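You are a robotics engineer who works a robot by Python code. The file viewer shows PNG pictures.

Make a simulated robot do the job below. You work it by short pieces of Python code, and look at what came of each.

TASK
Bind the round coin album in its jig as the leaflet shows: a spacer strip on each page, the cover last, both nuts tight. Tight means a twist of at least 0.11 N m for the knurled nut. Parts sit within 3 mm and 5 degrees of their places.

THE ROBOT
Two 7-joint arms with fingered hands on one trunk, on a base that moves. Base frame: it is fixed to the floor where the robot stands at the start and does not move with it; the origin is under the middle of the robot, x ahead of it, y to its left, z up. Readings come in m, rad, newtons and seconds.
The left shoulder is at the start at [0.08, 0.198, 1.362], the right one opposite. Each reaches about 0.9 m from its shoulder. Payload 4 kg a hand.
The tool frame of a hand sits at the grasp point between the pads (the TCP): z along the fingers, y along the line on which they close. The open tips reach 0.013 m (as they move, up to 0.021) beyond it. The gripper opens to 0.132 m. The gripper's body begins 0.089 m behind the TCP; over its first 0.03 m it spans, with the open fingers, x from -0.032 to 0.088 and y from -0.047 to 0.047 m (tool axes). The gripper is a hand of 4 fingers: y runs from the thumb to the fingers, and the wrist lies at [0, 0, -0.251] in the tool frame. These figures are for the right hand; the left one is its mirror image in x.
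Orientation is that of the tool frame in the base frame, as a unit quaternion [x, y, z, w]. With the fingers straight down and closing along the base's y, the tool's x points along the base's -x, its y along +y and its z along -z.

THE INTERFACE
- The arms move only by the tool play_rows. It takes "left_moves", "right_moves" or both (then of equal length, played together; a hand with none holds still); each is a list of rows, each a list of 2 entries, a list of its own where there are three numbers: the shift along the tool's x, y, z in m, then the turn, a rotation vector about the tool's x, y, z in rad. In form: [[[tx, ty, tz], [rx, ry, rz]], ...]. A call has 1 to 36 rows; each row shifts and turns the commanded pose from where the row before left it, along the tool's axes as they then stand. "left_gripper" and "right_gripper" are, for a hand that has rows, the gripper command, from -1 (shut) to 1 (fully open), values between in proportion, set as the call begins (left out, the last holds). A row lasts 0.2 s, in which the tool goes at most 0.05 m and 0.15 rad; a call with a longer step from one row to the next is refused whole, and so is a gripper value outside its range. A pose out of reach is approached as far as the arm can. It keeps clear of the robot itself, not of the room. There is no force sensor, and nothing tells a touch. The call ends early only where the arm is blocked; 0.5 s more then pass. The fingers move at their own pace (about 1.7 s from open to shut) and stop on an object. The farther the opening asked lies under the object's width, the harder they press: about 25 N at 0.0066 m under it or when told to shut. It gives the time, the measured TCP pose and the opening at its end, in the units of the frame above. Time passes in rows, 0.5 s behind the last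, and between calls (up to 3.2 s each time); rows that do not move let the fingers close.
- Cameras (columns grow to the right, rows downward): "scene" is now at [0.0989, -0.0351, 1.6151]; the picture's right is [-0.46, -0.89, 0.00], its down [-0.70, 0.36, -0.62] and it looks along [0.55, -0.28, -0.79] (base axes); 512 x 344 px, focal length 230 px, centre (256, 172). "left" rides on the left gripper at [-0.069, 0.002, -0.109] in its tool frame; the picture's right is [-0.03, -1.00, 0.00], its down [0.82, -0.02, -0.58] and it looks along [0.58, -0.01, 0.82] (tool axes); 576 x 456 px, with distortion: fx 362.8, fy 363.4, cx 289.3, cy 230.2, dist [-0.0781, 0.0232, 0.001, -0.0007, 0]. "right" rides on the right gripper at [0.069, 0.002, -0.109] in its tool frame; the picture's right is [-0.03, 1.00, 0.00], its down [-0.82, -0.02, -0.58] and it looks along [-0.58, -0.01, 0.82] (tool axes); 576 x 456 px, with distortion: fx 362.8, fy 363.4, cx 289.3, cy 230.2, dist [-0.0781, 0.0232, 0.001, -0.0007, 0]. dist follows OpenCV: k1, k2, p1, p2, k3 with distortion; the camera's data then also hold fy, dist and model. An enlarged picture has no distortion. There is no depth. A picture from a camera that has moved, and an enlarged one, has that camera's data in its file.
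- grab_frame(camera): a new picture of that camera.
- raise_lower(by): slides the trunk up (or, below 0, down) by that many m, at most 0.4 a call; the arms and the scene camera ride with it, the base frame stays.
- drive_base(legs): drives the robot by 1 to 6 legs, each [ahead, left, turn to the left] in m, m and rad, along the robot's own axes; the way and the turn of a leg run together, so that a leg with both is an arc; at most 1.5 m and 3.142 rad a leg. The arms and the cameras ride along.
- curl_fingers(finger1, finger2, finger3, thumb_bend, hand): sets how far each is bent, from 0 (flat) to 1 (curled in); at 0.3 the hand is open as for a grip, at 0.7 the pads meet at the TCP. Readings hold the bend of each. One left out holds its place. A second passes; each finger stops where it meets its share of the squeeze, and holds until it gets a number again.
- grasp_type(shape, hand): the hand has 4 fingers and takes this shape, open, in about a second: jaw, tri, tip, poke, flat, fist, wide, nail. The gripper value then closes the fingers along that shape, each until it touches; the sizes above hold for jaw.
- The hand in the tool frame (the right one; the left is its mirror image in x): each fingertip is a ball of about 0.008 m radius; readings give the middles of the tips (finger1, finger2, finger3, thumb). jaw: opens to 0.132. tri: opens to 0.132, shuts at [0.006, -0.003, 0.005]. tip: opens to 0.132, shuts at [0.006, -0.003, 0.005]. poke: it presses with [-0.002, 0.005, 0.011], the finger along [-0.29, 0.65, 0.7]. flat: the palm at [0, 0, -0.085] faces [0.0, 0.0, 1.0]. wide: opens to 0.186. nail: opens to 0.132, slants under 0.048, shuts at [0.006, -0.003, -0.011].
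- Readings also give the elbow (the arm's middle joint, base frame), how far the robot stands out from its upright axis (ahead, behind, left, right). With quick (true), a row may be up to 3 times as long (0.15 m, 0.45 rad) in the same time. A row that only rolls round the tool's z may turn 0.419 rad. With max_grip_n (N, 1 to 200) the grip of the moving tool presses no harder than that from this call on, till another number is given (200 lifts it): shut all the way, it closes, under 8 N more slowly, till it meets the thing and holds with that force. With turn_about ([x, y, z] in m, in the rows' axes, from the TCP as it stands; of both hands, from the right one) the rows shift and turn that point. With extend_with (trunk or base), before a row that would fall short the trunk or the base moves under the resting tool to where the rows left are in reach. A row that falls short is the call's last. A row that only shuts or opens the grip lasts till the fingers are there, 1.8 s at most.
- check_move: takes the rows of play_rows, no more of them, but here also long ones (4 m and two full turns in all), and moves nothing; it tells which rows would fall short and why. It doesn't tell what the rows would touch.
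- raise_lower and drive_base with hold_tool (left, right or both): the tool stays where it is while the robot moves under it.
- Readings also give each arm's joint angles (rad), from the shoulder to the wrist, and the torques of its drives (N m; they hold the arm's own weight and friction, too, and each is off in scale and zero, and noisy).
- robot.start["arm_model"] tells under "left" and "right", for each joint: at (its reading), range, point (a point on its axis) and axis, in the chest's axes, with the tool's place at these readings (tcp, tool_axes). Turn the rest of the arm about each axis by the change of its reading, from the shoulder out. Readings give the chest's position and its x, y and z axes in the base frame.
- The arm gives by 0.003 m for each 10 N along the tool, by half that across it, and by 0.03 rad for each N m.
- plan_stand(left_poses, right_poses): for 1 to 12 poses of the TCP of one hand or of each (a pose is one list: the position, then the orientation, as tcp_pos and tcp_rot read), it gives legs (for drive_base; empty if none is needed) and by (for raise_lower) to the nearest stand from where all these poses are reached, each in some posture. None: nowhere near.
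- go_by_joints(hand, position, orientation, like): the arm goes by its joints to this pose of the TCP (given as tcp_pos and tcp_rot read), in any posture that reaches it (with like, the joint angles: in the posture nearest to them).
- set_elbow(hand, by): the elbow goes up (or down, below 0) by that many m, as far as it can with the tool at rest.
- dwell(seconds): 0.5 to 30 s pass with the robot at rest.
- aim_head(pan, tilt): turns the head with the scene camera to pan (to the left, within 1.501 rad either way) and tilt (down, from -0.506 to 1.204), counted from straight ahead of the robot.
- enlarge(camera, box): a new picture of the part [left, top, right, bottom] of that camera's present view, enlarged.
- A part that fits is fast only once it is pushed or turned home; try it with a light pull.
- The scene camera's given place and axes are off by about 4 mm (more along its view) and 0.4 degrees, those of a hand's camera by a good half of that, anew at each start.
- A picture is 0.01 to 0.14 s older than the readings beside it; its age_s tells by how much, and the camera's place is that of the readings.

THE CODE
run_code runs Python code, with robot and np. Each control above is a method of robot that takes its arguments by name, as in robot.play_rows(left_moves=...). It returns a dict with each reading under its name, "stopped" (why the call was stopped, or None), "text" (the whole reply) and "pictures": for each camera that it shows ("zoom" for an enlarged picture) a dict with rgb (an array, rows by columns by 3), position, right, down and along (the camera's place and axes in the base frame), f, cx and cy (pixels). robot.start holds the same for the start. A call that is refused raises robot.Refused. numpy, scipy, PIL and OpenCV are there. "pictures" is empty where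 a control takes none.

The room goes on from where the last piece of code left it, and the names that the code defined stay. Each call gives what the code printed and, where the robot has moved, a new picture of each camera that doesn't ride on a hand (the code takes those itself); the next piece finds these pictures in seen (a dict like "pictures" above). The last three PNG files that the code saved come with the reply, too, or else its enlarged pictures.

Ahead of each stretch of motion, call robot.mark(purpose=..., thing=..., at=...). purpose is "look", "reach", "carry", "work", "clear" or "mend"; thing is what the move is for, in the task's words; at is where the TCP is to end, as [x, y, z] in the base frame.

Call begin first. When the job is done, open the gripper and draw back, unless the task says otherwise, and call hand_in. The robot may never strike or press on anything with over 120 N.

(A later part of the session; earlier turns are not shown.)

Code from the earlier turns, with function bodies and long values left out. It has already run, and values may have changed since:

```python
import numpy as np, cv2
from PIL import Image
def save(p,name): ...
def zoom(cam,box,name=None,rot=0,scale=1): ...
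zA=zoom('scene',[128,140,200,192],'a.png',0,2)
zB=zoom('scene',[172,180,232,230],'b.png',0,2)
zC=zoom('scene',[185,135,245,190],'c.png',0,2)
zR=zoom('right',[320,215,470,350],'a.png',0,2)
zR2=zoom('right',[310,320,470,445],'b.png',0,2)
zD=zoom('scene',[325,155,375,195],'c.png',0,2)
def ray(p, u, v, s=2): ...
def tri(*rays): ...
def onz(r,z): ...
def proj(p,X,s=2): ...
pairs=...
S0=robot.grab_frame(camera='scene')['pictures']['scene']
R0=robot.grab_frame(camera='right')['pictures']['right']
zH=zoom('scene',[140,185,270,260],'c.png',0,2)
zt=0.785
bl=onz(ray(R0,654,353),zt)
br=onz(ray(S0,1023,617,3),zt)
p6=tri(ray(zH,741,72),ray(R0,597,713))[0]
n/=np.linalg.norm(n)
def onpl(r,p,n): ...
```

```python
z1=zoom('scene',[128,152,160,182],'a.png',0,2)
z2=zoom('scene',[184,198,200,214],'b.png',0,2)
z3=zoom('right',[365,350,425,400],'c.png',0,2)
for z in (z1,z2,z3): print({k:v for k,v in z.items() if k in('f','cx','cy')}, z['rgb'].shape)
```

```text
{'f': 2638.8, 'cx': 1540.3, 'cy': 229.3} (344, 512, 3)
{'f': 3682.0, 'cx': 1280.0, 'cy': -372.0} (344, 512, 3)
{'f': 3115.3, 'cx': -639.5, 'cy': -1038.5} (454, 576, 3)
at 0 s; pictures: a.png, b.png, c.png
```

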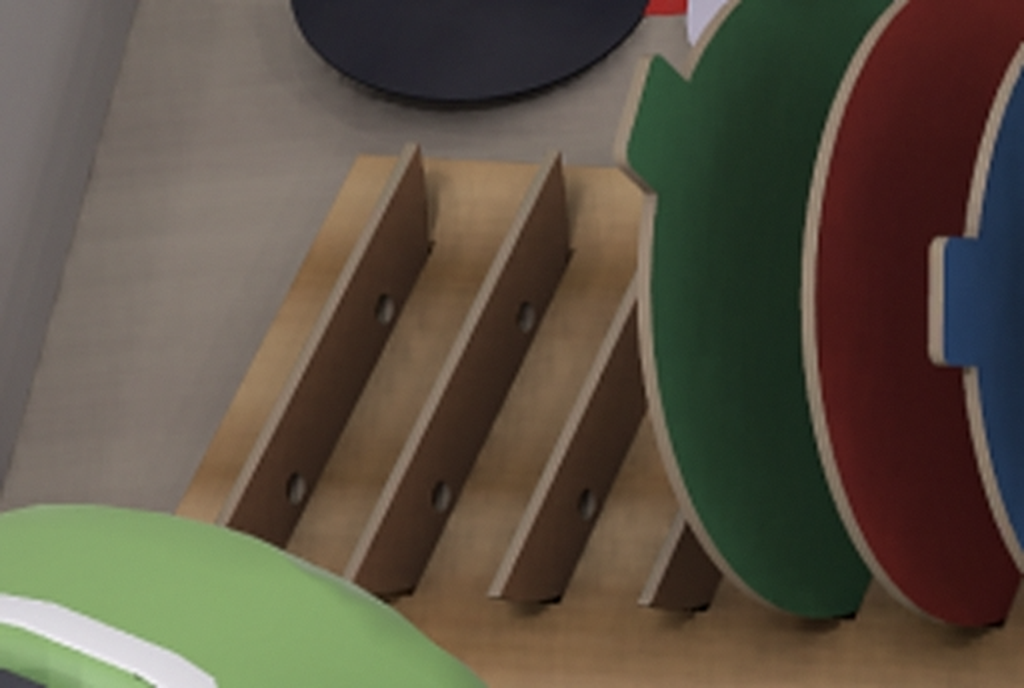

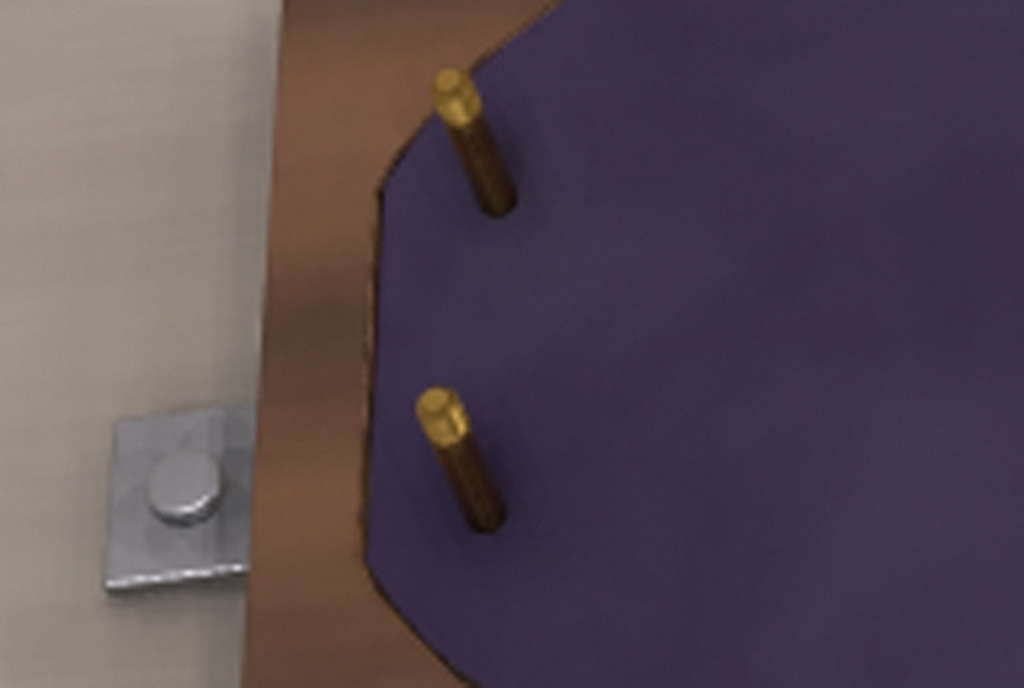

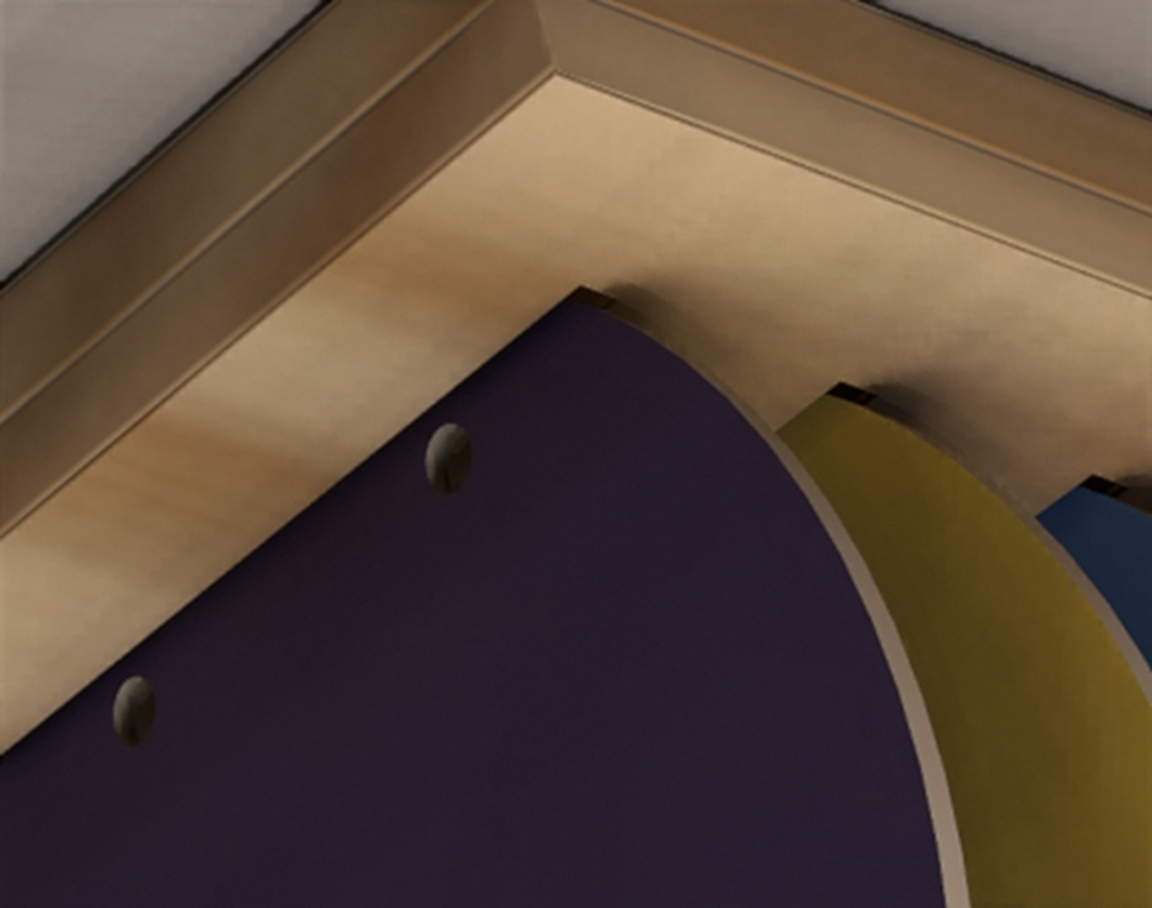

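```python
from scipy.spatial.transform import Rotation as Rot
from scipy.optimize import least_squares
ar=np.radians(-30.8); vr=np.array([np.cos(ar),np.sin(ar),0]); nr=np.array([-np.sin(ar),np.cos(ar),0]); ez=np.array([0,0,1.])
pc=np.array([0.7742,-0.0387,0.8151])
h=[onpl(ray(z3,*q),pc,nr) for q in [(450,424),(448,494),(426,460),(472,456),(134,711),(449,459)]]
print('hole dia',np.linalg.norm(h[0]-h[1]),np.linalg.norm(h[2]-h[3]),'spacing',np.linalg.norm(h[4]-h[5]))
print('post dia',np.linalg.norm(onz(ray(z2,417,418),0.839)-onz(ray(z2,467,410),0.839)),np.linalg.norm(onz(ray(z2,452,468),0.826)-onz(ray(z2,486,455),0.826)))
print('slot w',np.linalg.norm(onz(ray(z3,580,286),0.812)-onz(ray(z3,617,301),0.812)))
print('page t', 21/2/3115*np.linalg.norm(np.array([0.745,-0.02,0.86])-z3['position'])*0.85)
# strip in slot 3
p3=onz(ray(z1,560,602),0.812); print('slot3 near right',p3, 'slot2 far',onz(ray(z1,572,250),0.812),'slot2 near',onz(ray(z1,414,594),0.812))
q=[onpl(ray(z1,*u),p3+0.001*nr,nr) for u in [(504,597),(587,503)]]; print(q)
p2=onz(ray(z1,414,594),0.812)
q=[onpl(ray(z1,*u),p2+0.001*nr,nr) for u in [(560,152),(441,495),(527,316)]]; print(q)
# back cover outline
pts=[(519,167),(722,330),(480,541),(318,290),(313,455),(640,492),(400,208),(370,508)]
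P=np.array([onz(ray(zB,*u),0.812) for u in pts])
f=least_squares(lambda x:np.hypot(P[:,0]-x[0],P[:,1]-x[1])-x[2],[0.6,-0.05,0.06]);print(f.x,f.fun)
C0=np.array([f.x[0],f.x[1],0.812]); aj=np.radians(-19.2); va=np.array([np.cos(aj),np.sin(aj),0]); vl=np.array([-np.sin(aj),np.cos(aj),0])
T=lambda X:np.array([(X-C0)@va,(X-C0)@vl,X[2]])
for u in [(381,190),(369,563),(487,515),(498,199)]: print(T(onz(ray(z2,*u),0.812)))
print('wall',[T(onz(ray(z1,*u),0.785)) for u in [(140,0),(5,500)]])
```

```text
hole dia 0.005886827457599844 0.006014339506965017 spacing 0.045311538727400937
post dia 0.005862541051000404 0.004179667728456562
slot w 0.004153175827699821
page t 0.001611841173032001
slot3 near right [0.8435 0.1172 0.812 ] slot2 far [0.9315 0.098  0.812 ] slot2 near [0.8581 0.1414 0.812 ]
[array([0.8352, 0.1233, 0.8273]), array([0.862 , 0.1074, 0.8154])]
[array([0.9422, 0.0924, 0.8279]), array([0.8763, 0.1317, 0.8159]), array([0.915 , 0.1087, 0.8152])]
[ 0.6058 -0.0543  0.0617] [ 0.0002 -0.0011 -0.0001  0.0005  0.0001  0.0016 -0.     -0.0011]
[0.0262 0.056  0.812 ]
[-0.0267  0.0553  0.812 ]
[-0.0221  0.0413  0.812 ]
[0.0228 0.0414 0.812 ]
wall [array([0.3676, 0.3663, 0.785 ]), array([0.2313, 0.3659, 0.785 ])]
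at 0 s; pictures: none, as the robot has not moved
```

```python
AM=robot.start['arm_model']
def rodr(ax,th):
    ax=ax/np.linalg.norm(ax);K=np.array([[0,-ax[2],ax[1]],[ax[2],0,-ax[0]],[-ax[1],ax[0],0]])
    return np.eye(3)+np.sin(th)*K+(1-np.cos(th))*K@K
def fk(h,q):
    m=AM[h];R=np.eye(3);t=np.zeros(3);pts=[];axs=[]
    for i in range(7):
        p=np.array(m['point'][i]);a=np.array(m['axis'][i])
        pts.append(R@p+t);axs.append(R@a)
        Ri=rodr(a,q[i]-m['at'][i]);t=R@(p-Ri@p)+t;R=R@Ri
    return R@np.array(m['tcp'])+t,R@np.array(m['tool_axes']).T,np.array(pts),np.array(axs)
def Rz(a): return rodr(ez,a)
def ik(h,p,R,stand,q0=None,n=12,seed=0):
    # stand=(x,y,heading,chest z)
    Rb=Rz(stand[2]);o=np.array([stand[0],stand[1],stand[3]])+Rb@np.array([0.0015,0,0])
    pl=Rb.T@(p-o);Rl=Rb.T@R;rg=np.array(AM[h]['range']);rs=np.random.RandomState(seed);out=[]
    for k in range(n if q0 is None else 1):
        q=np.clip(np.array(q0,float),rg[:,0],rg[:,1]) if q0 is not None else rg[:,0]+rs.rand(7)*(rg[:,1]-rg[:,0])
        for it in range(80):
            t,Rt,pts,axs=fk(h,q)
            e=np.r_[pl-t,0.3*Rot.from_matrix(Rl@Rt.T).as_rotvec()]
            if np.linalg.norm(e)<3e-4:break
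            J=np.vstack([np.cross(axs,t-pts).T,0.3*axs.T])
            for _ in range(3):
                dq=J.T@np.linalg.solve(J@J.T+1e-4*np.eye(6),e)
                bad=((q<=rg[:,0]+1e-6)&(dq<0))|((q>=rg[:,1]-1e-6)&(dq>0))
                if not bad.any():break
                J[:,bad]=0
            dq*=min(1,0.4/np.abs(dq).max())
            q=np.clip(q+dq,rg[:,0],rg[:,1])
        if np.linalg.norm(e)<1e-3: out.append((q,(Rb@pts.T).T+o))
    return out
def frame(z,x):
    z=z/np.linalg.norm(z);x=x-(x@z)*z;x/=np.linalg.norm(x);return np.stack([x,np.cross(z,x),z],1)
W=lambda a,l,z:C0*[1,1,0]+a*va+l*vl+z*ez
cov=np.array([0.7932,-0.0503,0.8155])+0.001*nr
slot=lambda k:cov+0.02862*k*nr   # mid between holes; 0 cover,1 yellow,2 blue,3 red,4 green,5..8 strips
for k in range(9):print(k,slot(k),T(slot(k)))
def show(h,p,R,st,n=14):
    s=ik(h,p,R,st,n=n);seen_=[]
    for q,pts in s:
        key=(q[5]>0,round(q[4]/1.5))
        if key in seen_:continue
        seen_.append(key)
        print('   ',np.round(q,2),'elb',np.round(T(pts[3]),3),'wr',np.round(T(pts[5]),3))
    if not s: print('    none')
def rackR(al,cam_up,h):
    z=np.cos(al)*vr-np.sin(al)*ez; up=np.sin(al)*vr+np.cos(al)*ez
    c=up if cam_up else -up
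    return frame(z,c if h=='right' else -c)
st=(0.17,-0.04,np.radians(-19),1.33)
for al in (45,60,75,90):
    print('strip8',al);show('left',slot(8)+0.008*ez,rackR(np.radians(al),True,'left'),st)
```

```text
0 [ 0.7937 -0.0494  0.8155] [0.1759 0.0663 0.8155]
1 [ 0.8084 -0.0249  0.8155] [0.1816 0.0944 0.8155]
2 [ 0.823  -0.0003  0.8155] [0.1874 0.1224 0.8155]
3 [0.8377 0.0243 0.8155] [0.1931 0.1504 0.8155]
4 [0.8523 0.0489 0.8155] [0.1989 0.1785 0.8155]
5 [0.867  0.0735 0.8155] [0.2046 0.2065 0.8155]
6 [0.8816 0.0981 0.8155] [0.2104 0.2346 0.8155]
7 [0.8963 0.1226 0.8155] [0.2161 0.2626 0.8155]
8 [0.9109 0.1472 0.8155] [0.2219 0.2906 0.8155]
strip8 45
    [ 0.59  0.11  0.67  0.68  0.97 -1.13  0.84] elb [-0.201  0.159  1.07 ] wr [0.048 0.326 1.002]
    [ 0.59  0.28  0.2   1.08 -2.86  1.24 -2.88] elb [-0.205  0.156  1.038] wr [0.048 0.326 1.001]
strip8 60
    [ 0.51  0.25  0.69  0.57  0.75 -1.33  1.13] elb [-0.164  0.166  1.098] wr [0.099 0.316 1.041]
    [ 0.51  0.73 -0.45  1.37  0.79 -1.49  1.24] elb [-0.168  0.164  1.054] wr [0.099 0.316 1.041]
strip8 75
    [ 0.44  0.52  0.54  0.4   0.6  -1.49  1.32] elb [-0.112  0.175  1.135] wr [0.158 0.304 1.067]
    [ 0.44  0.53  0.5   0.46  2.86  1.52 -2.69] elb [-0.113  0.174  1.129] wr [0.158 0.304 1.066]
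strip8 90
    none
at 0 s; pictures: none, as the robot has not moved
```

```python
def pageR_rack(): return np.stack([ez,vr,nr],1)
def pageR_jig(tau,pitch=0,yaw=0):
    u=-np.cos(tau)*vl+np.sin(tau)*ez; R=np.stack([u,va,np.cross(u,va)],1)
    return Rz(yaw)@rodr(vl,pitch)@R
def grasp_page(al,s=0.056):
    z=np.array([-np.sin(al),np.cos(al),0]);x=np.array([np.cos(al),np.sin(al),0])
    return np.array([0.0413,0,0])-s*z,frame(z,x)
def grasp_strip(al):
    z=np.array([-np.sin(al),np.cos(al),0]);x=np.array([np.cos(al),np.sin(al),0])
    return np.array([0.0065,-0.041,0])-0.018*x-0.005*z,frame(z,x)
def comp(p,R,g): return p+R@g[0],R@g[1]
posts=W(0,0.0413,0.842)
def rows_to(p0,R0,p1,R1,step=0.045,rstep=0.14,n=None):
    rv=Rot.from_matrix(R0.T@R1).as_rotvec()
    if n is None: n=max(1,int(np.ceil(max(np.linalg.norm(p1-p0)/step,np.linalg.norm(rv)/rstep))))
    rows=[];R=R0.copy();dR=Rot.from_rotvec(rv/n).as_matrix()
    for i in range(n):
        rows.append([(R.T@(p1-p0)/n).tolist(),(rv/n).tolist()]);R=R@dR
    return rows
d2r=np.radians
gp=grasp_page(d2r(30));gs=grasp_strip(d2r(82))
PL={'blue':comp(slot(2),pageR_rack(),gp),'cover':comp(slot(0),pageR_rack(),gp),'jig':comp(posts,pageR_jig(d2r(8)),gp),'s8':comp(slot(8),pageR_rack(),gs),'s5':comp(slot(5),pageR_rack(),gs),
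 'pres':comp(W(0.04,0.10,0.97),pageR_jig(0,0,d2r(-65)),gs),'nut1':(np.array([0.871,-0.154,0.80]),frame(-ez,vl))}
PR={'jig':(posts,frame(-ez,-va)),'pres':(W(0.04,0.10,0.975),frame(-ez,Rz(d2r(-65))@-va)),'nut2':(np.array([0.456,-0.68,0.80]),frame(-ez,-va))}
for st in [(0.17,-0.0,0,1.25),(0.17,-0.02,d2r(-10),1.25)]:
    print(st,T(np.array([st[0],st[1],0])))
    for k,(p,R) in PL.items(): print(' L',k);show('left',p,R,st,10)
    for k,(p,R) in PR.items(): print(' R',k);show('right',p,R,st,10)
L0=robot.grab_frame(camera='left')['pictures']['left']
print('column',onz(ray(L0,262,197,1),0.3),onz(ray(L0,366,197,1),0.3),onz(ray(L0,300,75,1),0.25))
```

```text
(0.17, -0.0, 0, 1.25) [-0.4294 -0.0921  0.    ]
 L blue
    [-0.18 -0.64  1.4   0.89 -2.86  0.82  0.78] elb [-0.377  0.128  1.019] wr [-0.074  0.176  1.01 ]
    [-0.18 -0.71  1.61  0.68  0.74 -0.73 -2.03] elb [-0.375  0.128  1.046] wr [-0.073  0.176  1.01 ]
 L cover
    [-0.34 -0.8   1.63  0.73  0.5  -0.65 -1.79] elb [-0.39   0.121  1.047] wr [-0.085  0.12   1.011]
 L jig
    [-1.4  -0.27  0.4   1.38 -0.88 -1.92 -0.76] elb [-0.413  0.112  0.926] wr [-0.266 -0.152  0.869]
    [-1.4   0.05 -0.26  1.77  1.02  1.92  1.09] elb [-0.415  0.114  0.911] wr [-0.266 -0.152  0.869]
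 L s8
    [-0.    0.65  0.59  0.36  0.63 -1.8  -1.55] elb [-0.16   0.21   1.098] wr [0.129 0.31  1.073]
 L s5
    [-0.14  0.39  0.79  0.53  0.68 -1.93 -1.34] elb [-0.189  0.166  1.065] wr [0.112 0.226 1.073]
    [-0.14  0.83 -0.31  1.37  0.83 -2.2  -1.17] elb [-0.183  0.167  1.01 ] wr [0.112 0.226 1.073]
 L pres
    [-0.57 -1.1   1.09  1.58 -1.41 -0.62 -1.41] elb [-0.53   0.148  1.006] wr [-0.234  0.077  0.97 ]
    [-0.57 -0.36 -0.18  2.36  1.79  0.68  0.94] elb [-0.53   0.148  0.93 ] wr [-0.234  0.077  0.97 ]
 L nut1
    none
 R jig
    [-0.46 -0.13  0.91  1.25  1.94  2.76  1.16] elb [-0.203 -0.165  0.99 ] wr [-0.     0.041  1.093]
    [-0.46 -0.4   1.62  0.53  2.37  2.19  1.59] elb [-0.215 -0.177  1.073] wr [-0.     0.041  1.093]
    [-0.46 -0.14  0.94  1.23  1.18 -2.73  0.4 ] elb [-0.203 -0.165  0.992] wr [-0.     0.041  1.094]
 R pres
    [-0.48  0.16  1.39  0.51  1.87  2.84  2.25] elb [-0.156 -0.11   1.116] wr [0.04  0.1   1.226]
    [-0.48  0.15  1.58  0.23  1.03 -2.56  1.41] elb [-0.162 -0.117  1.145] wr [0.04  0.1   1.226]
 R nut2
    [ 1.17  0.29  1.05  0.24  0.62 -1.92 -1.78] elb [-0.141 -0.414  1.086] wr [ 0.064 -0.64   1.051]
    [ 1.17  0.36  0.61  0.8   0.78 -2.2  -1.63] elb [-0.142 -0.413  1.028] wr [ 0.064 -0.64   1.051]
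(0.17, -0.02, np.float64(-0.17453292519943295), 1.25) [-0.4228 -0.111   0.    ]
 L blue
    [ 0.1  -0.67  1.16  1.28 -2.86  0.98  0.69] elb [-0.37   0.098  0.987] wr [-0.073  0.176  1.01 ]
    [ 0.1  -0.91  1.64  0.84  0.86 -0.79 -2.14] elb [-0.369  0.099  1.046] wr [-0.074  0.176  1.011]
 L cover
    [-0.08 -1.02  1.65  0.93 -2.86  0.68  0.87] elb [-0.389  0.096  1.048] wr [-0.085  0.12   1.01 ]
    [-0.08 -1.    1.63  0.95  0.62 -0.69 -1.91] elb [-0.389  0.096  1.045] wr [-0.085  0.12   1.01 ]
 L jig
    [-1.32 -0.07 -0.27  1.89  0.95  2.07  1.02] elb [-0.388  0.127  0.912] wr [-0.266 -0.152  0.869]
    [-1.32 -0.16 -0.08  1.79 -0.8  -2.07 -0.72] elb [-0.388  0.127  0.913] wr [-0.266 -0.152  0.869]
 L s8
    [ 0.24  0.43  0.95  0.22  0.64 -1.79 -1.62] elb [-0.153  0.191  1.101] wr [0.129 0.31  1.073]
    [ 0.24  0.84 -0.27  1.31  0.86 -2.2  -1.38] elb [-0.149  0.192  1.016] wr [0.129 0.31  1.074]
 L s5
    [ 0.1   0.15  1.26  0.21  0.63 -1.81 -1.46] elb [-0.185  0.147  1.093] wr [0.112 0.226 1.073]
    [ 0.1   0.62 -0.12  1.48  0.95 -2.37 -1.12] elb [-0.172  0.151  0.984] wr [0.112 0.226 1.073]
 L pres
    [-0.3  -1.11  0.82  1.86 -1.42 -0.51 -1.46] elb [-0.536  0.12   1.004] wr [-0.234  0.077  0.97 ]
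    [-0.3  -0.52 -0.18  2.44  1.79  0.54  1.04] elb [-0.537  0.12   0.953] wr [-0.234  0.077  0.97 ]
 L nut1
    none
 R jig
    [-0.66  0.18  0.56  1.31  1.89  2.81  1.14] elb [-0.196 -0.169  0.985] wr [-0.     0.041  1.093]
    [-0.66 -0.13  1.53  0.3   2.43  2.1   1.68] elb [-0.21  -0.183  1.09 ] wr [-0.     0.041  1.093]
    [-0.66 -0.08  1.21  0.72  0.88 -2.35  0.12] elb [-0.207 -0.18   1.044] wr [-0.     0.041  1.093]
 R pres
    [-0.68  0.43  1.05  0.57  1.88  2.82  2.29] elb [-0.152 -0.114  1.117] wr [0.04  0.1   1.226]
    [-0.68  0.41  1.22  0.34  1.05 -2.58  1.46] elb [-0.157 -0.12   1.142] wr [0.04  0.1   1.226]
 R nut2
    [ 0.91  0.21  1.15  0.22  0.62 -1.92 -1.7 ] elb [-0.16  -0.433  1.086] wr [ 0.064 -0.64   1.051]
    [ 0.91  0.76 -0.39  1.52  0.94 -2.44 -1.37] elb [-0.156 -0.436  0.986] wr [ 0.064 -0.64   1.051]
column [-0.0337  0.1362  0.3   ] [-0.0263 -0.1392  0.3   ] [0.2654 0.0468 0.25  ]
at 0 s; pictures: none, as the robot has not moved
```

```python
def pose7(p,R): return list(map(float,p))+Rot.from_matrix(R).as_quat().tolist()
gs=grasp_strip(d2r(80))
PL['s8']=comp(slot(8),pageR_rack(),gs);PL['s5']=comp(slot(5),pageR_rack(),gs);PL['pres']=comp(W(0.02,0.12,0.90),pageR_jig(0,0,d2r(-65)),gs)
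PR={'jig':(posts,frame(-ez,va)),'pres':(W(0.02,0.12,0.905),frame(-ez,Rz(d2r(-65))@va)),'nut2':(np.array([0.456,-0.68,0.80]),frame(-ez,-va))}
r=robot.plan_stand(left_poses=[pose7(*PL[k]) for k in ('blue','cover','jig','s8','s5','pres')],right_poses=[pose7(*PR[k]) for k in PR]);print(r['text'])
for dx in (0.12,0.15,0.18,0.21):
  for cz in (1.26,1.32):
    sh=np.array([-dx,0,1.3617-cz])
    out=[]
    for k in ('jig','s8'):
        r=robot.plan_stand(left_poses=[pose7(PL[k][0]+sh,PL[k][1])]);out.append(r['text'].replace('\n',' ')[:100])
    print(dx,cz,out)
```

```text
legs: [[0.225, -0.075, 0.0], [0.0, 0.0, 0.262]]
by: -0.1
0.12 1.26 ['legs: [] by: 0.0', 'legs: [[0.15, 0.0, 0.0]] by: 0.0']
0.12 1.32 ['legs: [] by: -0.1', 'legs: [[0.15, 0.0, 0.0]] by: -0.1']
0.15 1.26 ['legs: [] by: 0.0', 'legs: [[0.15, 0.0, 0.0]] by: 0.0']
0.15 1.32 ['legs: [] by: -0.1', 'legs: [[0.15, 0.0, 0.0]] by: 0.0']
0.18 1.26 ['legs: [] by: 0.0', 'legs: [[0.075, 0.0, 0.0]] by: 0.0']
0.18 1.32 ['legs: [] by: -0.1', 'legs: [[0.075, 0.0, 0.0]] by: -0.1']
0.21 1.26 ['legs: [] by: 0.0', 'legs: [[0.075, 0.0, 0.0]] by: 0.0']
0.21 1.32 ['legs: [] by: -0.1', 'legs: [[0.075, 0.0, 0.0]] by: 0.0']
at 0 s; pictures: scene
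```

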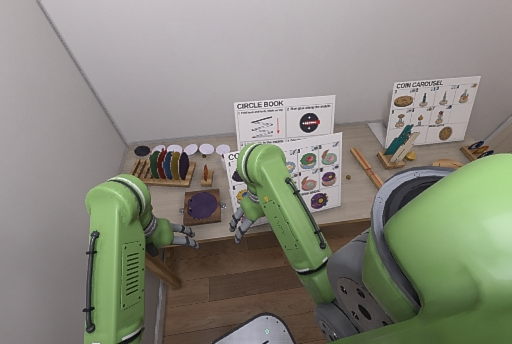

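```python
def cur(h,r=None):
    r=r or LAST
    return np.array(r[h+'_tcp_pos'],float),Rot.from_quat(r[h+'_tcp_rot']).as_matrix()
LAST=robot.start
p0,R0_=cur('left')
for dx in (0.17,0.20,0.23):
  for cz in (1.22,1.28):
    for al in (80,70):
      sh=np.array([-dx,0,1.3617-cz]);p,R=comp(slot(8),pageR_rack(),grasp_strip(d2r(al)))
      r=robot.check_move(left_moves=rows_to(p0,R0_,p+sh,R,n=1))
      r2=robot.plan_stand(left_poses=[pose7(p+sh,R)])
      print(dx,cz,al,r['text'].replace('\n',' ')[:330],'|',r2['text'].replace('\n',' '))
```

```text
0.17 1.22 80 every row is in reach left fingertips at the last pose, as now bent (base frame): [[0.638, 0.123, 0.959], [0.668, 0.105, 0.965], [0.744, 0.232, 0.965], [0.713, 0.25, 0.959]] | legs: [[0.075, 0.0, 0.0]] by: 0.0
0.17 1.22 70 every row is in reach left fingertips at the last pose, as now bent (base frame): [[0.639, 0.122, 0.953], [0.668, 0.105, 0.965], [0.744, 0.232, 0.965], [0.715, 0.249, 0.953]] | legs: [[0.075, 0.0, 0.0]] by: 0.0
0.17 1.28 80 every row is in reach left fingertips at the last pose, as now bent (base frame): [[0.638, 0.123, 0.899], [0.668, 0.105, 0.905], [0.744, 0.232, 0.905], [0.713, 0.25, 0.899]] | legs: [[0.075, 0.0, 0.0]] by: -0.1
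0.17 1.28 70 every row is in reach left fingertips at the last pose, as now bent (base frame): [[0.639, 0.122, 0.893], [0.668, 0.105, 0.905], [0.744, 0.232, 0.905], [0.715, 0.249, 0.893]] | legs: [[0.075, 0.0, 0.0]] by: 0.0
0.2 1.22 80 every row is in reach left fingertips at the last pose, as now bent (base frame): [[0.608, 0.123, 0.959], [0.638, 0.105, 0.965], [0.714, 0.232, 0.965], [0.683, 0.25, 0.959]] | legs: [[0.075, 0.0, 0.0]] by: 0.0
0.2 1.22 70 every row is in reach left fingertips at the last pose, as now bent (base frame): [[0.609, 0.122, 0.952], [0.638, 0.105, 0.965], [0.714, 0.232, 0.965], [0.685, 0.249, 0.953]] | legs: [] by: -0.1
0.2 1.28 80 every row is in reach left fingertips at the last pose, as now bent (base frame): [[0.608, 0.123, 0.899], [0.638, 0.105, 0.905], [0.714, 0.232, 0.905], [0.683, 0.25, 0.899]] | legs: [[0.075, 0.0, 0.0]] by: 0.0
0.2 1.28 70 every row is in reach left fingertips at the last pose, as now bent (base frame): [[0.609, 0.122, 0.892], [0.638, 0.105, 0.905], [0.714, 0.232, 0.905], [0.685, 0.249, 0.893]] | legs: [[0.075, 0.0, 0.0]] by: 0.0
0.23 1.22 80 every row is in reach left fingertips at the last pose, as now bent (base frame): [[0.578, 0.123, 0.958], [0.608, 0.105, 0.965], [0.684, 0.232, 0.965], [0.653, 0.25, 0.959]] | legs: [] by: -0.1
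0.23 1.22 70 every row is in reach left fingertips at the last pose, as now bent (base frame): [[0.579, 0.122, 0.952], [0.608, 0.105, 0.965], [0.684, 0.232, 0.965], [0.655, 0.249, 0.953]] | legs: [] by: 0.0
0.23 1.28 80 every row is in reach left fingertips at the last pose, as now bent (base frame): [[0.578, 0.123, 0.898], [0.608, 0.105, 0.905], [0.684, 0.232, 0.905], [0.653, 0.25, 0.899]] | legs: [[0.075, 0.0, 0.0]] by: 0.0
0.23 1.28 70 every row is in reach left fingertips at the last pose, as now bent (base frame): [[0.579, 0.122, 0.892], [0.608, 0.105, 0.905], [0.684, 0.232, 0.905], [0.655, 0.249, 0.893]] | legs: [] by: -0.1
at 0 s; pictures: scene
```

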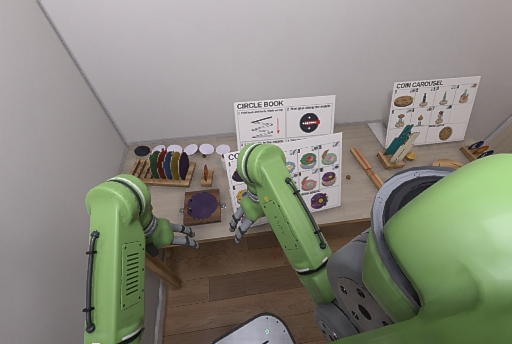

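```python
from scipy.spatial import cKDTree
def grid(o,a,b,d=0.008):
    na=max(2,int(np.linalg.norm(a)/d)+1);nb=max(2,int(np.linalg.norm(b)/d)+1)
    return np.array([o+a*i+b*j for i in np.linspace(0,1,na) for j in np.linspace(0,1,nb)])
tl=np.array([0.6002,-0.175,1.0596])
OBS={'leaf':grid(bl,br-bl,tl-bl),'wall':grid(W(-0.9,0.372,0.7),1.35*va,0.9*ez,0.015),'table':grid(W(-0.133,0.366,0.785),0.55*va,-1.3*vl,0.012),
 'jig':np.vstack([grid(W(-0.071,0.07,0.812),0.142*va,-0.14*vl),grid(W(-0.0225,0.0413,0.812),0.045*va,0.03*ez)]),
 'pages':np.array([slot(k)+0.0413*ez+r_*(np.cos(t)*vr+np.sin(t)*ez) for k in range(5) for t in np.linspace(-0.8,3.95,30) for r_ in (0.061,0.045)])}
TREE={k:cKDTree(v) for k,v in OBS.items()}
def spheres(h,q,stand,w=0.02):
    t,R,pts,axs=fk(h,q);S=[]
    for i,j,r in ((1,2,0.055),(2,3,0.055),(3,4,0.05),(4,5,0.047),(5,6,0.05)):
        for s in np.linspace(0,1,6):S.append(np.r_[pts[i]*(1-s)+pts[j]*s,r])
    sg=1 if h=='right' else -1
    loc=[(0,0,-0.16,0.04),(0,0,-0.135,0.045),(0,0,-0.11,0.048),(sg*0.069,0,-0.115,0.022),(sg*0.05,0,-0.13,0.025)]
    for x in(-0.018,0.018):
        for y in(-1,1):
            for s in np.linspace(0,1,6): loc.append((x,y*((w/2+0.008)*(1-s)+0.036*s),0.005-0.085*s,0.008+0.003*s))
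    for l in loc:S.append(np.r_[t+R@np.array(l[:3]),l[3]])
    S=np.array(S);Rb=Rz(stand[2]);S[:,:3]=(Rb@S[:,:3].T).T+np.array([stand[0]+0.0015,stand[1],stand[3]]);return S
def clear(S): return {k:round(float((t.query(S[:,:3])[0]-S[:,3]).min()),3) for k,t in TREE.items()}
def armarm(A,B): return round(float((np.linalg.norm(A[:,None,:3]-B[None,:,:3],axis=2)-A[:,None,3]-B[None,:,3]).min()),3)
ST=(0.18,0.0,0.0,1.265); ST0=(0,0,0,1.3617)
pb,Rb_=PL['blue']; preL=(pb-0.05*Rb_[:,2],Rb_)
qL=ik('left',*preL,ST,q0=[-0.2,-0.7,1.6,0.7,0.7,-0.73,-2.0])[0][0];print('qL',qL)
def parkR(yaw,tilt,p): 
    x=Rz(yaw)@va; return p,frame(-np.cos(tilt)*ez+np.sin(tilt)*x,x)
for yaw,tilt,p in [(0,15,W(-0.03,-0.005,1.0)),(0,25,W(-0.01,-0.005,1.0)),(25,20,W(-0.02,0.0,1.0)),(-20,20,W(-0.02,0.0,1.0))]:
    pk=parkR(d2r(yaw),d2r(tilt),p);s=ik('right',*pk,ST,q0=[-0.4,-0.3,1.6,0.55,2.2,2.4,-1.8])
    if not s: print('none');continue
    qR=s[0][0];SR=spheres('right',qR,ST,0.04);print(yaw,tilt,qR,clear(SR))
    for k,q0 in (('blue',qL),('cover',qL),('jig',[-1.4,-0.27,0.4,1.38,-0.88,-1.92,-0.76])):
        q=ik('left',*PL[k],ST,q0=q0)[0][0];SL=spheres('left',q,ST);print('   ',k,armarm(SL,SR),clear(SL))
q0=np.array(robot.start['left_joint angles']);SR0=spheres('right',robot.start['right_joint angles'],ST0,0.132)
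for s in np.linspace(0,1,9):
    q=q0*(1-s)+qL*s;S=spheres('left',q,ST0,0.13);print(fk('left',q)[0]+[0,0,1.3617],clear(S),armarm(S,SR0))
```

```text
qL [-0.1324 -0.9824  1.6571  0.9221  0.7832 -0.7821 -2.0521]
none
0 25 [-0.6461 -0.786   1.6516  1.3804  1.7061  2.5779 -1.838 ] {'leaf': 0.076, 'wall': 0.327, 'table': 0.195, 'jig': 0.139, 'pages': 0.163}
    blue 0.084 {'leaf': 0.232, 'wall': 0.146, 'table': 0.074, 'jig': 0.08, 'pages': 0.003}
    cover 0.028 {'leaf': 0.176, 'wall': 0.191, 'table': 0.074, 'jig': 0.052, 'pages': 0.003}
    jig 0.099 {'leaf': 0.029, 'wall': 0.155, 'table': 0.024, 'jig': 0.009, 'pages': 0.182}
25 20 [-0.5287 -0.8175  1.6429  1.4612  1.9445  2.5749 -2.2689] {'leaf': 0.079, 'wall': 0.331, 'table': 0.196, 'jig': 0.143, 'pages': 0.176}
    blue 0.075 {'leaf': 0.232, 'wall': 0.146, 'table': 0.074, 'jig': 0.08, 'pages': 0.003}
    cover 0.022 {'leaf': 0.176, 'wall': 0.191, 'table': 0.074, 'jig': 0.052, 'pages': 0.003}
    jig 0.101 {'leaf': 0.029, 'wall': 0.155, 'table': 0.024, 'jig': 0.009, 'pages': 0.182}
none
[0.3786 0.0759 1.0231] {'leaf': 0.219, 'wall': 0.241, 'table': 0.239, 'jig': 0.243, 'pages': 0.367} 0.089
[0.4409 0.189  1.0353] {'leaf': 0.292, 'wall': 0.119, 'table': 0.219, 'jig': 0.226, 'pages': 0.336} 0.165
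[0.497  0.2691 1.0955] {'leaf': 0.338, 'wall': 0.045, 'table': 0.25, 'jig': 0.29, 'pages': 0.353} 0.175
[0.5463 0.2948 1.1751] {'leaf': 0.336, 'wall': 0.029, 'table': 0.312, 'jig': 0.369, 'pages': 0.374} 0.185
[0.588  0.2638 1.2387] {'leaf': 0.334, 'wall': 0.04, 'table': 0.372, 'jig': 0.379, 'pages': 0.385} 0.195
[0.6186 0.1931 1.2567] {'leaf': 0.297, 'wall': 0.069, 'table': 0.371, 'jig': 0.347, 'pages': 0.363} 0.206
[0.6301 0.113  1.2155] {'leaf': 0.261, 'wall': 0.126, 'table': 0.329, 'jig': 0.295, 'pages': 0.316} 0.218
[0.6134 0.0563 1.123 ] {'leaf': 0.163, 'wall': 0.182, 'table': 0.262, 'jig': 0.244, 'pages': 0.249} 0.206
[0.5627 0.0467 1.0065] {'leaf': 0.141, 'wall': 0.197, 'table': 0.195, 'jig': 0.157, 'pages': 0.215} 0.166
at 0 s; pictures: none, as the robot has not moved
```

```python
c=W(-0.475,-0.085,0);ST=(c[0],c[1],d2r(-16),1.27);print(ST)
PL['pres']=comp(W(-0.01,0.11,0.90),pageR_jig(0,0,d2r(-65)),gs);PR['pres']=(W(-0.01,0.11,0.905),frame(-ez,Rz(d2r(-65))@va))
Q={}
for k,q0 in (('blue',qL),('cover',qL),('jig',[-1.3,-0.27,0.4,1.38,-0.88,-1.92,-0.76]),('s8',[0.2,0.43,0.95,0.22,0.64,-1.79,-1.62]),('pres',[-0.3,-1.11,0.82,1.86,-1.42,-0.51,-1.46])):
    s=ik('left',*PL[k],ST,q0=q0)
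    if not s: print(k,'none');continue
    Q[k]=s[0][0];print(k,Q[k],clear(spheres('left',Q[k],ST)))
for k in ('jig','pres'):
    s=ik('right',*PR[k],ST,q0=[-0.6,0.1,1.4,0.55,2.2,2.4,-1.5])
    if not s: print(k,'none');continue
    Q['R'+k]=s[0][0];print('R',k,s[0][0],clear(spheres('right',s[0][0],ST)))
print('handover',armarm(spheres('left',Q['pres'],ST,0.002),spheres('right',Q['Rpres'],ST,0.04)))
for yaw,tilt,p in [(0,15,W(-0.03,-0.005,1.0)),(0,25,W(-0.01,-0.005,1.0)),(-20,15,W(-0.03,0.0,0.99))]:
    pk=parkR(d2r(yaw),d2r(tilt),p);s=ik('right',*pk,ST,q0=[-0.6,-0.3,1.6,0.9,2.0,2.4,-1.8])
    if not s: print('none');continue
    qR=s[0][0];SR=spheres('right',qR,ST,0.04);print(yaw,tilt,qR,clear(SR),[armarm(spheres('left',Q[k],ST),SR) for k in ('blue','cover','jig')])
qL=ik('left',*preL,ST,q0=Q['blue'])[0][0];print('qL',qL)
q0=np.array(robot.start['left_joint angles'])
for qm in ([-0.4,-0.75,1.66,0.75,2.2,1.0,-2.6],[-0.45,-0.8,1.6,0.8,1.8,0.6,-2.4]):
  print(qm)
  for a,b in((q0,np.array(qm)),(np.array(qm),qL)):
    for s in np.linspace(0,1,5):
        q=a*(1-s)+b*s;S=spheres('left',q,ST0,0.13);print('  ',fk('left',q)[0]+[0,0,1.3617],clear(S),armarm(S,SR0))
```

```text
(np.float64(0.12928226347339372), np.float64(0.0216862781691321), np.float64(-0.2792526803190927), 1.27)
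blue [ 0.12   -0.734   1.5385  0.7378  0.7736 -0.7111 -2.0848] {'leaf': 0.233, 'wall': 0.146, 'table': 0.074, 'jig': 0.081, 'pages': 0.003}
cover [-0.0467 -0.8382  1.6088  0.747   0.5322 -0.5937 -1.8614] {'leaf': 0.176, 'wall': 0.2, 'table': 0.074, 'jig': 0.052, 'pages': 0.003}
jig [-1.1487 -0.277   0.3649  1.3523 -0.8568 -1.9562 -0.6782] {'leaf': 0.029, 'wall': 0.159, 'table': 0.024, 'jig': 0.009, 'pages': 0.182}
s8 [ 0.2979  0.5367  0.7802  0.2164  0.5933 -1.6597 -1.637 ] {'leaf': 0.322, 'wall': 0.01, 'table': 0.023, 'jig': 0.215, 'pages': 0.069}
pres [-0.2334 -0.8626  0.3992  1.8382 -1.8208 -0.5539 -0.9945] {'leaf': 0.225, 'wall': 0.152, 'table': 0.068, 'jig': 0.074, 'pages': 0.153}
R jig [-0.6374  0.1299  1.092   0.5084  2.3968  2.1485 -1.623 ] {'leaf': 0.096, 'wall': 0.28, 'table': 0.044, 'jig': 0.011, 'pages': 0.071}
R pres [-0.7477  0.3988  0.8711  0.6016  2.2408  2.3881 -0.5342] {'leaf': 0.144, 'wall': 0.212, 'table': 0.107, 'jig': 0.066, 'pages': 0.103}
handover 0.01
0 15 [-0.7005 -0.31    1.6581  0.7926  1.9439  2.5285 -1.9084] {'leaf': 0.079, 'wall': 0.327, 'table': 0.198, 'jig': 0.144, 'pages': 0.175} [0.085, 0.03, 0.096]
0 25 [-0.7386 -0.37    1.5712  0.964   1.9674  2.324  -1.7684] {'leaf': 0.076, 'wall': 0.327, 'table': 0.195, 'jig': 0.139, 'pages': 0.162} [0.084, 0.028, 0.099]
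-20 15 [-0.7415 -0.2077  1.5925  0.7131  1.8146  2.605  -1.6097] {'leaf': 0.082, 'wall': 0.299, 'table': 0.188, 'jig': 0.131, 'pages': 0.164} [0.074, 0.018, 0.088]
qL [ 0.1737 -0.9867  1.6542  0.9142  0.8225 -0.7852 -2.1002]
[-0.4, -0.75, 1.66, 0.75, 2.2, 1.0, -2.6]
   [0.3786 0.0759 1.0231] {'leaf': 0.219, 'wall': 0.241, 'table': 0.239, 'jig': 0.243, 'pages': 0.367} 0.089
   [0.4312 0.1293 1.0051] {'leaf': 0.235, 'wall': 0.176, 'table': 0.201, 'jig': 0.207, 'pages': 0.333} 0.151
   [0.4958 0.1531 1.003 ] {'leaf': 0.244, 'wall': 0.136, 'table': 0.174, 'jig': 0.175, 'pages': 0.295} 0.149
   [0.5595 0.143  1.0104] {'leaf': 0.215, 'wall': 0.137, 'table': 0.162, 'jig': 0.153, 'pages': 0.25} 0.147
   [0.6085 0.1028 1.0232] {'leaf': 0.182, 'wall': 0.178, 'table': 0.165, 'jig': 0.139, 'pages': 0.201} 0.148
   [0.6085 0.1028 1.0232] {'leaf': 0.182, 'wall': 0.178, 'table': 0.165, 'jig': 0.139, 'pages': 0.201} 0.148
   [0.6486 0.1572 1.1159] {'leaf': 0.235, 'wall': 0.115, 'table': 0.248, 'jig': 0.259, 'pages': 0.232} 0.193
   [0.6508 0.1563 1.1537] {'leaf': 0.271, 'wall': 0.087, 'table': 0.292, 'jig': 0.267, 'pages': 0.266} 0.235
   [0.6327 0.1503 1.1068] {'leaf': 0.25, 'wall': 0.087, 'table': 0.249, 'jig': 0.253, 'pages': 0.264} 0.268
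   [0.5827 0.1936 1.0015] {'leaf': 0.279, 'wall': 0.063, 'table': 0.191, 'jig': 0.185, 'pages': 0.245} 0.271
[-0.45, -0.8, 1.6, 0.8, 1.8, 0.6, -2.4]
   [0.3786 0.0759 1.0231] {'leaf': 0.219, 'wall': 0.241, 'table': 0.239, 'jig': 0.243, 'pages': 0.367} 0.089
   [0.4478 0.1601 1.0135] {'leaf': 0.26, 'wall': 0.145, 'table': 0.197, 'jig': 0.202, 'pages': 0.324} 0.148
   [0.5282 0.1908 1.04  ] {'leaf': 0.258, 'wall': 0.102, 'table': 0.191, 'jig': 0.199, 'pages': 0.29} 0.142
   [0.5964 0.1542 1.0735] {'leaf': 0.216, 'wall': 0.139, 'table': 0.21, 'jig': 0.207, 'pages': 0.242} 0.14
   [0.6253 0.0621 1.0872] {'leaf': 0.165, 'wall': 0.212, 'table': 0.219, 'jig': 0.18, 'pages': 0.193} 0.128
   [0.6253 0.0621 1.0872] {'leaf': 0.165, 'wall': 0.212, 'table': 0.219, 'jig': 0.18, 'pages': 0.193} 0.128
   [0.6384 0.0855 1.1302] {'leaf': 0.205, 'wall': 0.164, 'table': 0.268, 'jig': 0.239, 'pages': 0.223} 0.176
   [0.6357 0.1008 1.1261] {'leaf': 0.219, 'wall': 0.136, 'table': 0.262, 'jig': 0.237, 'pages': 0.24} 0.22
   [0.6205 0.1313 1.0768] {'leaf': 0.226, 'wall': 0.108, 'table': 0.23, 'jig': 0.237, 'pages': 0.241} 0.255
   [0.5827 0.1936 1.0015] {'leaf': 0.279, 'wall': 0.063, 'table': 0.191, 'jig': 0.185, 'pages': 0.245} 0.271
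at 0 s; pictures: none, as the robot has not moved
```

```python
robot.mark(purpose='reach',thing='blue page',at=[float(x) for x in pb])
r=robot.drive_base(legs=[[0.126,0.035,-0.279]]);print(r['stopped'])
r=robot.raise_lower(by=-0.09);print(r['text']);LAST=r
```

```text
None
time: 3.5
left_tcp_pos: [0.5155, -0.017, 0.9341]
left_tcp_rot: [0.141, 0.99, 0.0, -0.001]
left_grip_width: 0.1322
left_shape: jaw
left_bend: [0.3, 0.3, 0.3, 0.3]
left_fingertips: [[-0.0174, 0.0741, 0.0055], [0.0187, 0.0748, 0.005], [0.0174, -0.0742, 0.0054], [-0.018, -0.074, 0.0047]]
left_joint angles: [-0.384, -0.75, 1.632, 1.178, 1.847, 2.861, -2.482]
left_joint torques: [-0.11, 4.48, 9.0, 6.45, 0.14, -0.2, 0.23]
left_elbow: [0.2919, 0.1596, 1.0768]
right_tcp_pos: [0.413, -0.249, 0.933]
right_tcp_rot: [0.14, 0.99, 0.0, 0.001]
right_grip_width: 0.132
right_shape: jaw
right_bend: [0.3, 0.3, 0.3, 0.3]
right_fingertips: [[0.0187, 0.0741, 0.0049], [-0.0186, 0.0737, 0.0052], [-0.0175, -0.0741, 0.0057], [0.0183, -0.0734, 0.0047]]
right_joint angles: [-0.079, -1.031, 1.63, 1.47, 1.827, 2.882, 0.335]
right_joint torques: [0.37, 2.41, 12.14, 8.41, 0.08, -0.04, -0.01]
right_elbow: [0.1287, -0.1901, 1.0722]
trunk travel left (down, up): [-0.681, 0.159]
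robot x, y, heading: [0.1299, 0.0166, -0.285]
stands out: [0.476, 0.275, 0.313, 0.275]
chest position: [0.1295, 0.0163, 1.2765]
chest axes: [[0.9604, -0.2785, -0.0008], [0.2785, 0.9604, 0.0002], [0.0007, -0.0004, 1.0]]
head pan, tilt: [-0.475, 0.908]
at 3 s; pictures: scene
```

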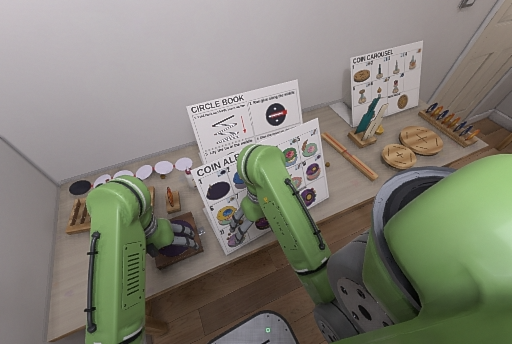

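```python
robot.mark(purpose='look',thing='jig and pages',at=LAST['left_tcp_pos'])
r=robot.aim_head(pan=0.2,tilt=0.93);LAST=r
S1=r['pictures']['scene'];print({k:v for k,v in S1.items() if k!='rgb'})
R1=robot.grab_frame(camera='right')['pictures']['right'];Image.fromarray(R1['rgb']).rotate(180).resize((1152,912),Image.LANCZOS).save('a.png')
Image.fromarray(S1['rgb']).resize((1536,1032),Image.LANCZOS).save('b.png')
```

```text
Traceback (most recent call last):
  File "code18", line 4, in <module>
    S1=r['pictures']['scene'];print({k:v for k,v in S1.items() if k!='rgb'})
       ~~~~~~~~~~~~~^^^^^^^^^
KeyError: 'scene'
at 5 s; pictures: scene
```

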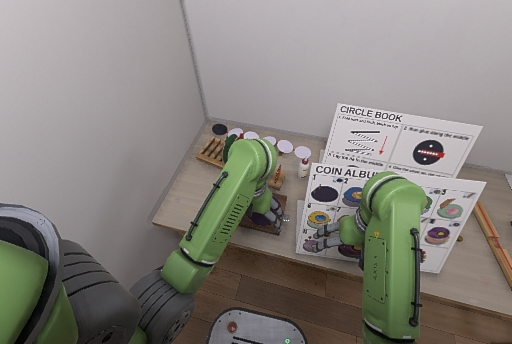

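```python
S1=robot.grab_frame(camera='scene')['pictures']['scene'];print({k:v for k,v in S1.items() if k!='rgb'})
zW=zoom('scene',[170,90,270,170],'a.png',0,2)
zL=zoom('scene',[300,160,400,240],'b.png',0,2)
ST=(0.1299,0.0166,-0.285,1.2765)
qL=ik('left',*preL,ST,q0=Q['blue'])[0][0];print('qL',qL)
q0=np.array(LAST['left_joint angles']);SR0=spheres('right',LAST['right_joint angles'],ST,0.132)
def wfk(h,q,st=None):
    st=st or ST;t,R,_,_=fk(h,q);Rb=Rz(st[2]);return Rb@t+[st[0],st[1],st[3]],Rb@R
for path in ([q0,qL],[q0,np.array([-0.35,-0.9,1.64,0.85,1.8,0.6,-2.4]),qL]):
  print('path')
  for a,b in zip(path[:-1],path[1:]):
    pa,pb_=wfk('left',a)[0],wfk('left',b)[0]
    for s in np.linspace(0,1,7):
        q=a*(1-s)+b*s;S=spheres('left',q,ST,0.13);p=wfk('left',q)[0];dl=np.linalg.norm(np.cross(p-pa,pb_-pa))/np.linalg.norm(pb_-pa);print('  ',T(p),round(dl,3),clear(S),armarm(S,SR0))
```

```text
{'position': array([0.2333, 0.0016, 1.5275]), 'right': array([-0.0824, -0.9966, -0.0004]), 'down': array([-0.8001,  0.0664, -0.5962]), 'along': array([ 0.5942, -0.0488, -0.8029]), 'f': 230.1, 'cx': 256.0, 'cy': 172.0, 'age_s': 0.099}
qL [ 0.1985 -0.9862  1.6383  0.9153  0.8524 -0.7848 -2.1385]
path
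   [-0.0978  0.0051  0.9347] 0.0 {'leaf': 0.059, 'wall': 0.167, 'table': 0.137, 'jig': 0.105, 'pages': 0.2} 0.089
   [-0.0282  0.1733  0.96  ] 0.106 {'leaf': 0.168, 'wall': 0.125, 'table': 0.118, 'jig': 0.098, 'pages': 0.131} 0.185
   [0.0262 0.2763 1.0524] 0.209 {'leaf': 0.18, 'wall': 0.05, 'table': 0.187, 'jig': 0.235, 'pages': 0.145} 0.217
   [0.0799 0.2855 1.1382] 0.267 {'leaf': 0.2, 'wall': 0.046, 'table': 0.257, 'jig': 0.231, 'pages': 0.198} 0.248
   [0.1311 0.2286 1.1478] 0.25 {'leaf': 0.225, 'wall': 0.071, 'table': 0.243, 'jig': 0.217, 'pages': 0.167} 0.278
   [0.1494 0.1639 1.0585] 0.154 {'leaf': 0.227, 'wall': 0.125, 'table': 0.186, 'jig': 0.16, 'pages': 0.11} 0.281
   [0.0959 0.1408 0.9098] 0.0 {'leaf': 0.214, 'wall': 0.137, 'table': 0.099, 'jig': 0.072, 'pages': 0.037} 0.268
path
   [-0.0978  0.0051  0.9347] 0.0 {'leaf': 0.059, 'wall': 0.167, 'table': 0.137, 'jig': 0.105, 'pages': 0.2} 0.089
   [-0.0598  0.0752  0.9237] 0.064 {'leaf': 0.122, 'wall': 0.167, 'table': 0.103, 'jig': 0.065, 'pages': 0.166} 0.156
   [-0.0143  0.1272  0.9325] 0.103 {'leaf': 0.138, 'wall': 0.166, 'table': 0.093, 'jig': 0.046, 'pages': 0.124} 0.157
   [0.0349 0.1534 0.9532] 0.114 {'leaf': 0.134, 'wall': 0.156, 'table': 0.1, 'jig': 0.076, 'pages': 0.089} 0.159
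   [0.0818 0.1502 0.9769] 0.098 {'leaf': 0.129, 'wall': 0.166, 'table': 0.117, 'jig': 0.101, 'pages': 0.056} 0.163
   [0.1193 0.1188 0.9948] 0.058 {'leaf': 0.108, 'wall': 0.166, 'table': 0.129, 'jig': 0.113, 'pages': 0.03} 0.167
   [0.1399 0.0646 1.0007] 0.0 {'leaf': 0.081, 'wall': 0.166, 'table': 0.133, 'jig': 0.122, 'pages': 0.013} 0.163
   [0.1399 0.0646 1.0007] 0.0 {'leaf': 0.081, 'wall': 0.166, 'table': 0.133, 'jig': 0.122, 'pages': 0.013} 0.163
   [0.1503 0.0742 1.0325] 0.028 {'leaf': 0.104, 'wall': 0.177, 'table': 0.167, 'jig': 0.143, 'pages': 0.039} 0.189
   [0.1534 0.0766 1.0449] 0.038 {'leaf': 0.128, 'wall': 0.189, 'table': 0.187, 'jig': 0.133, 'pages': 0.058} 0.215
   [0.151  0.0782 1.0359] 0.033 {'leaf': 0.152, 'wall': 0.201, 'table': 0.173, 'jig': 0.117, 'pages': 0.058} 0.239
   [0.1426 0.0863 1.0067] 0.021 {'leaf': 0.16, 'wall': 0.19, 'table': 0.15, 'jig': 0.101, 'pages': 0.045} 0.257
   [0.1255 0.1063 0.9623] 0.009 {'leaf': 0.183, 'wall': 0.163, 'table': 0.124, 'jig': 0.099, 'pages': 0.029} 0.277
   [0.0959 0.1408 0.9098] 0.0 {'leaf': 0.214, 'wall': 0.137, 'table': 0.099, 'jig': 0.072, 'pages': 0.037} 0.268
at 5 s; pictures: a.png, b.png
```

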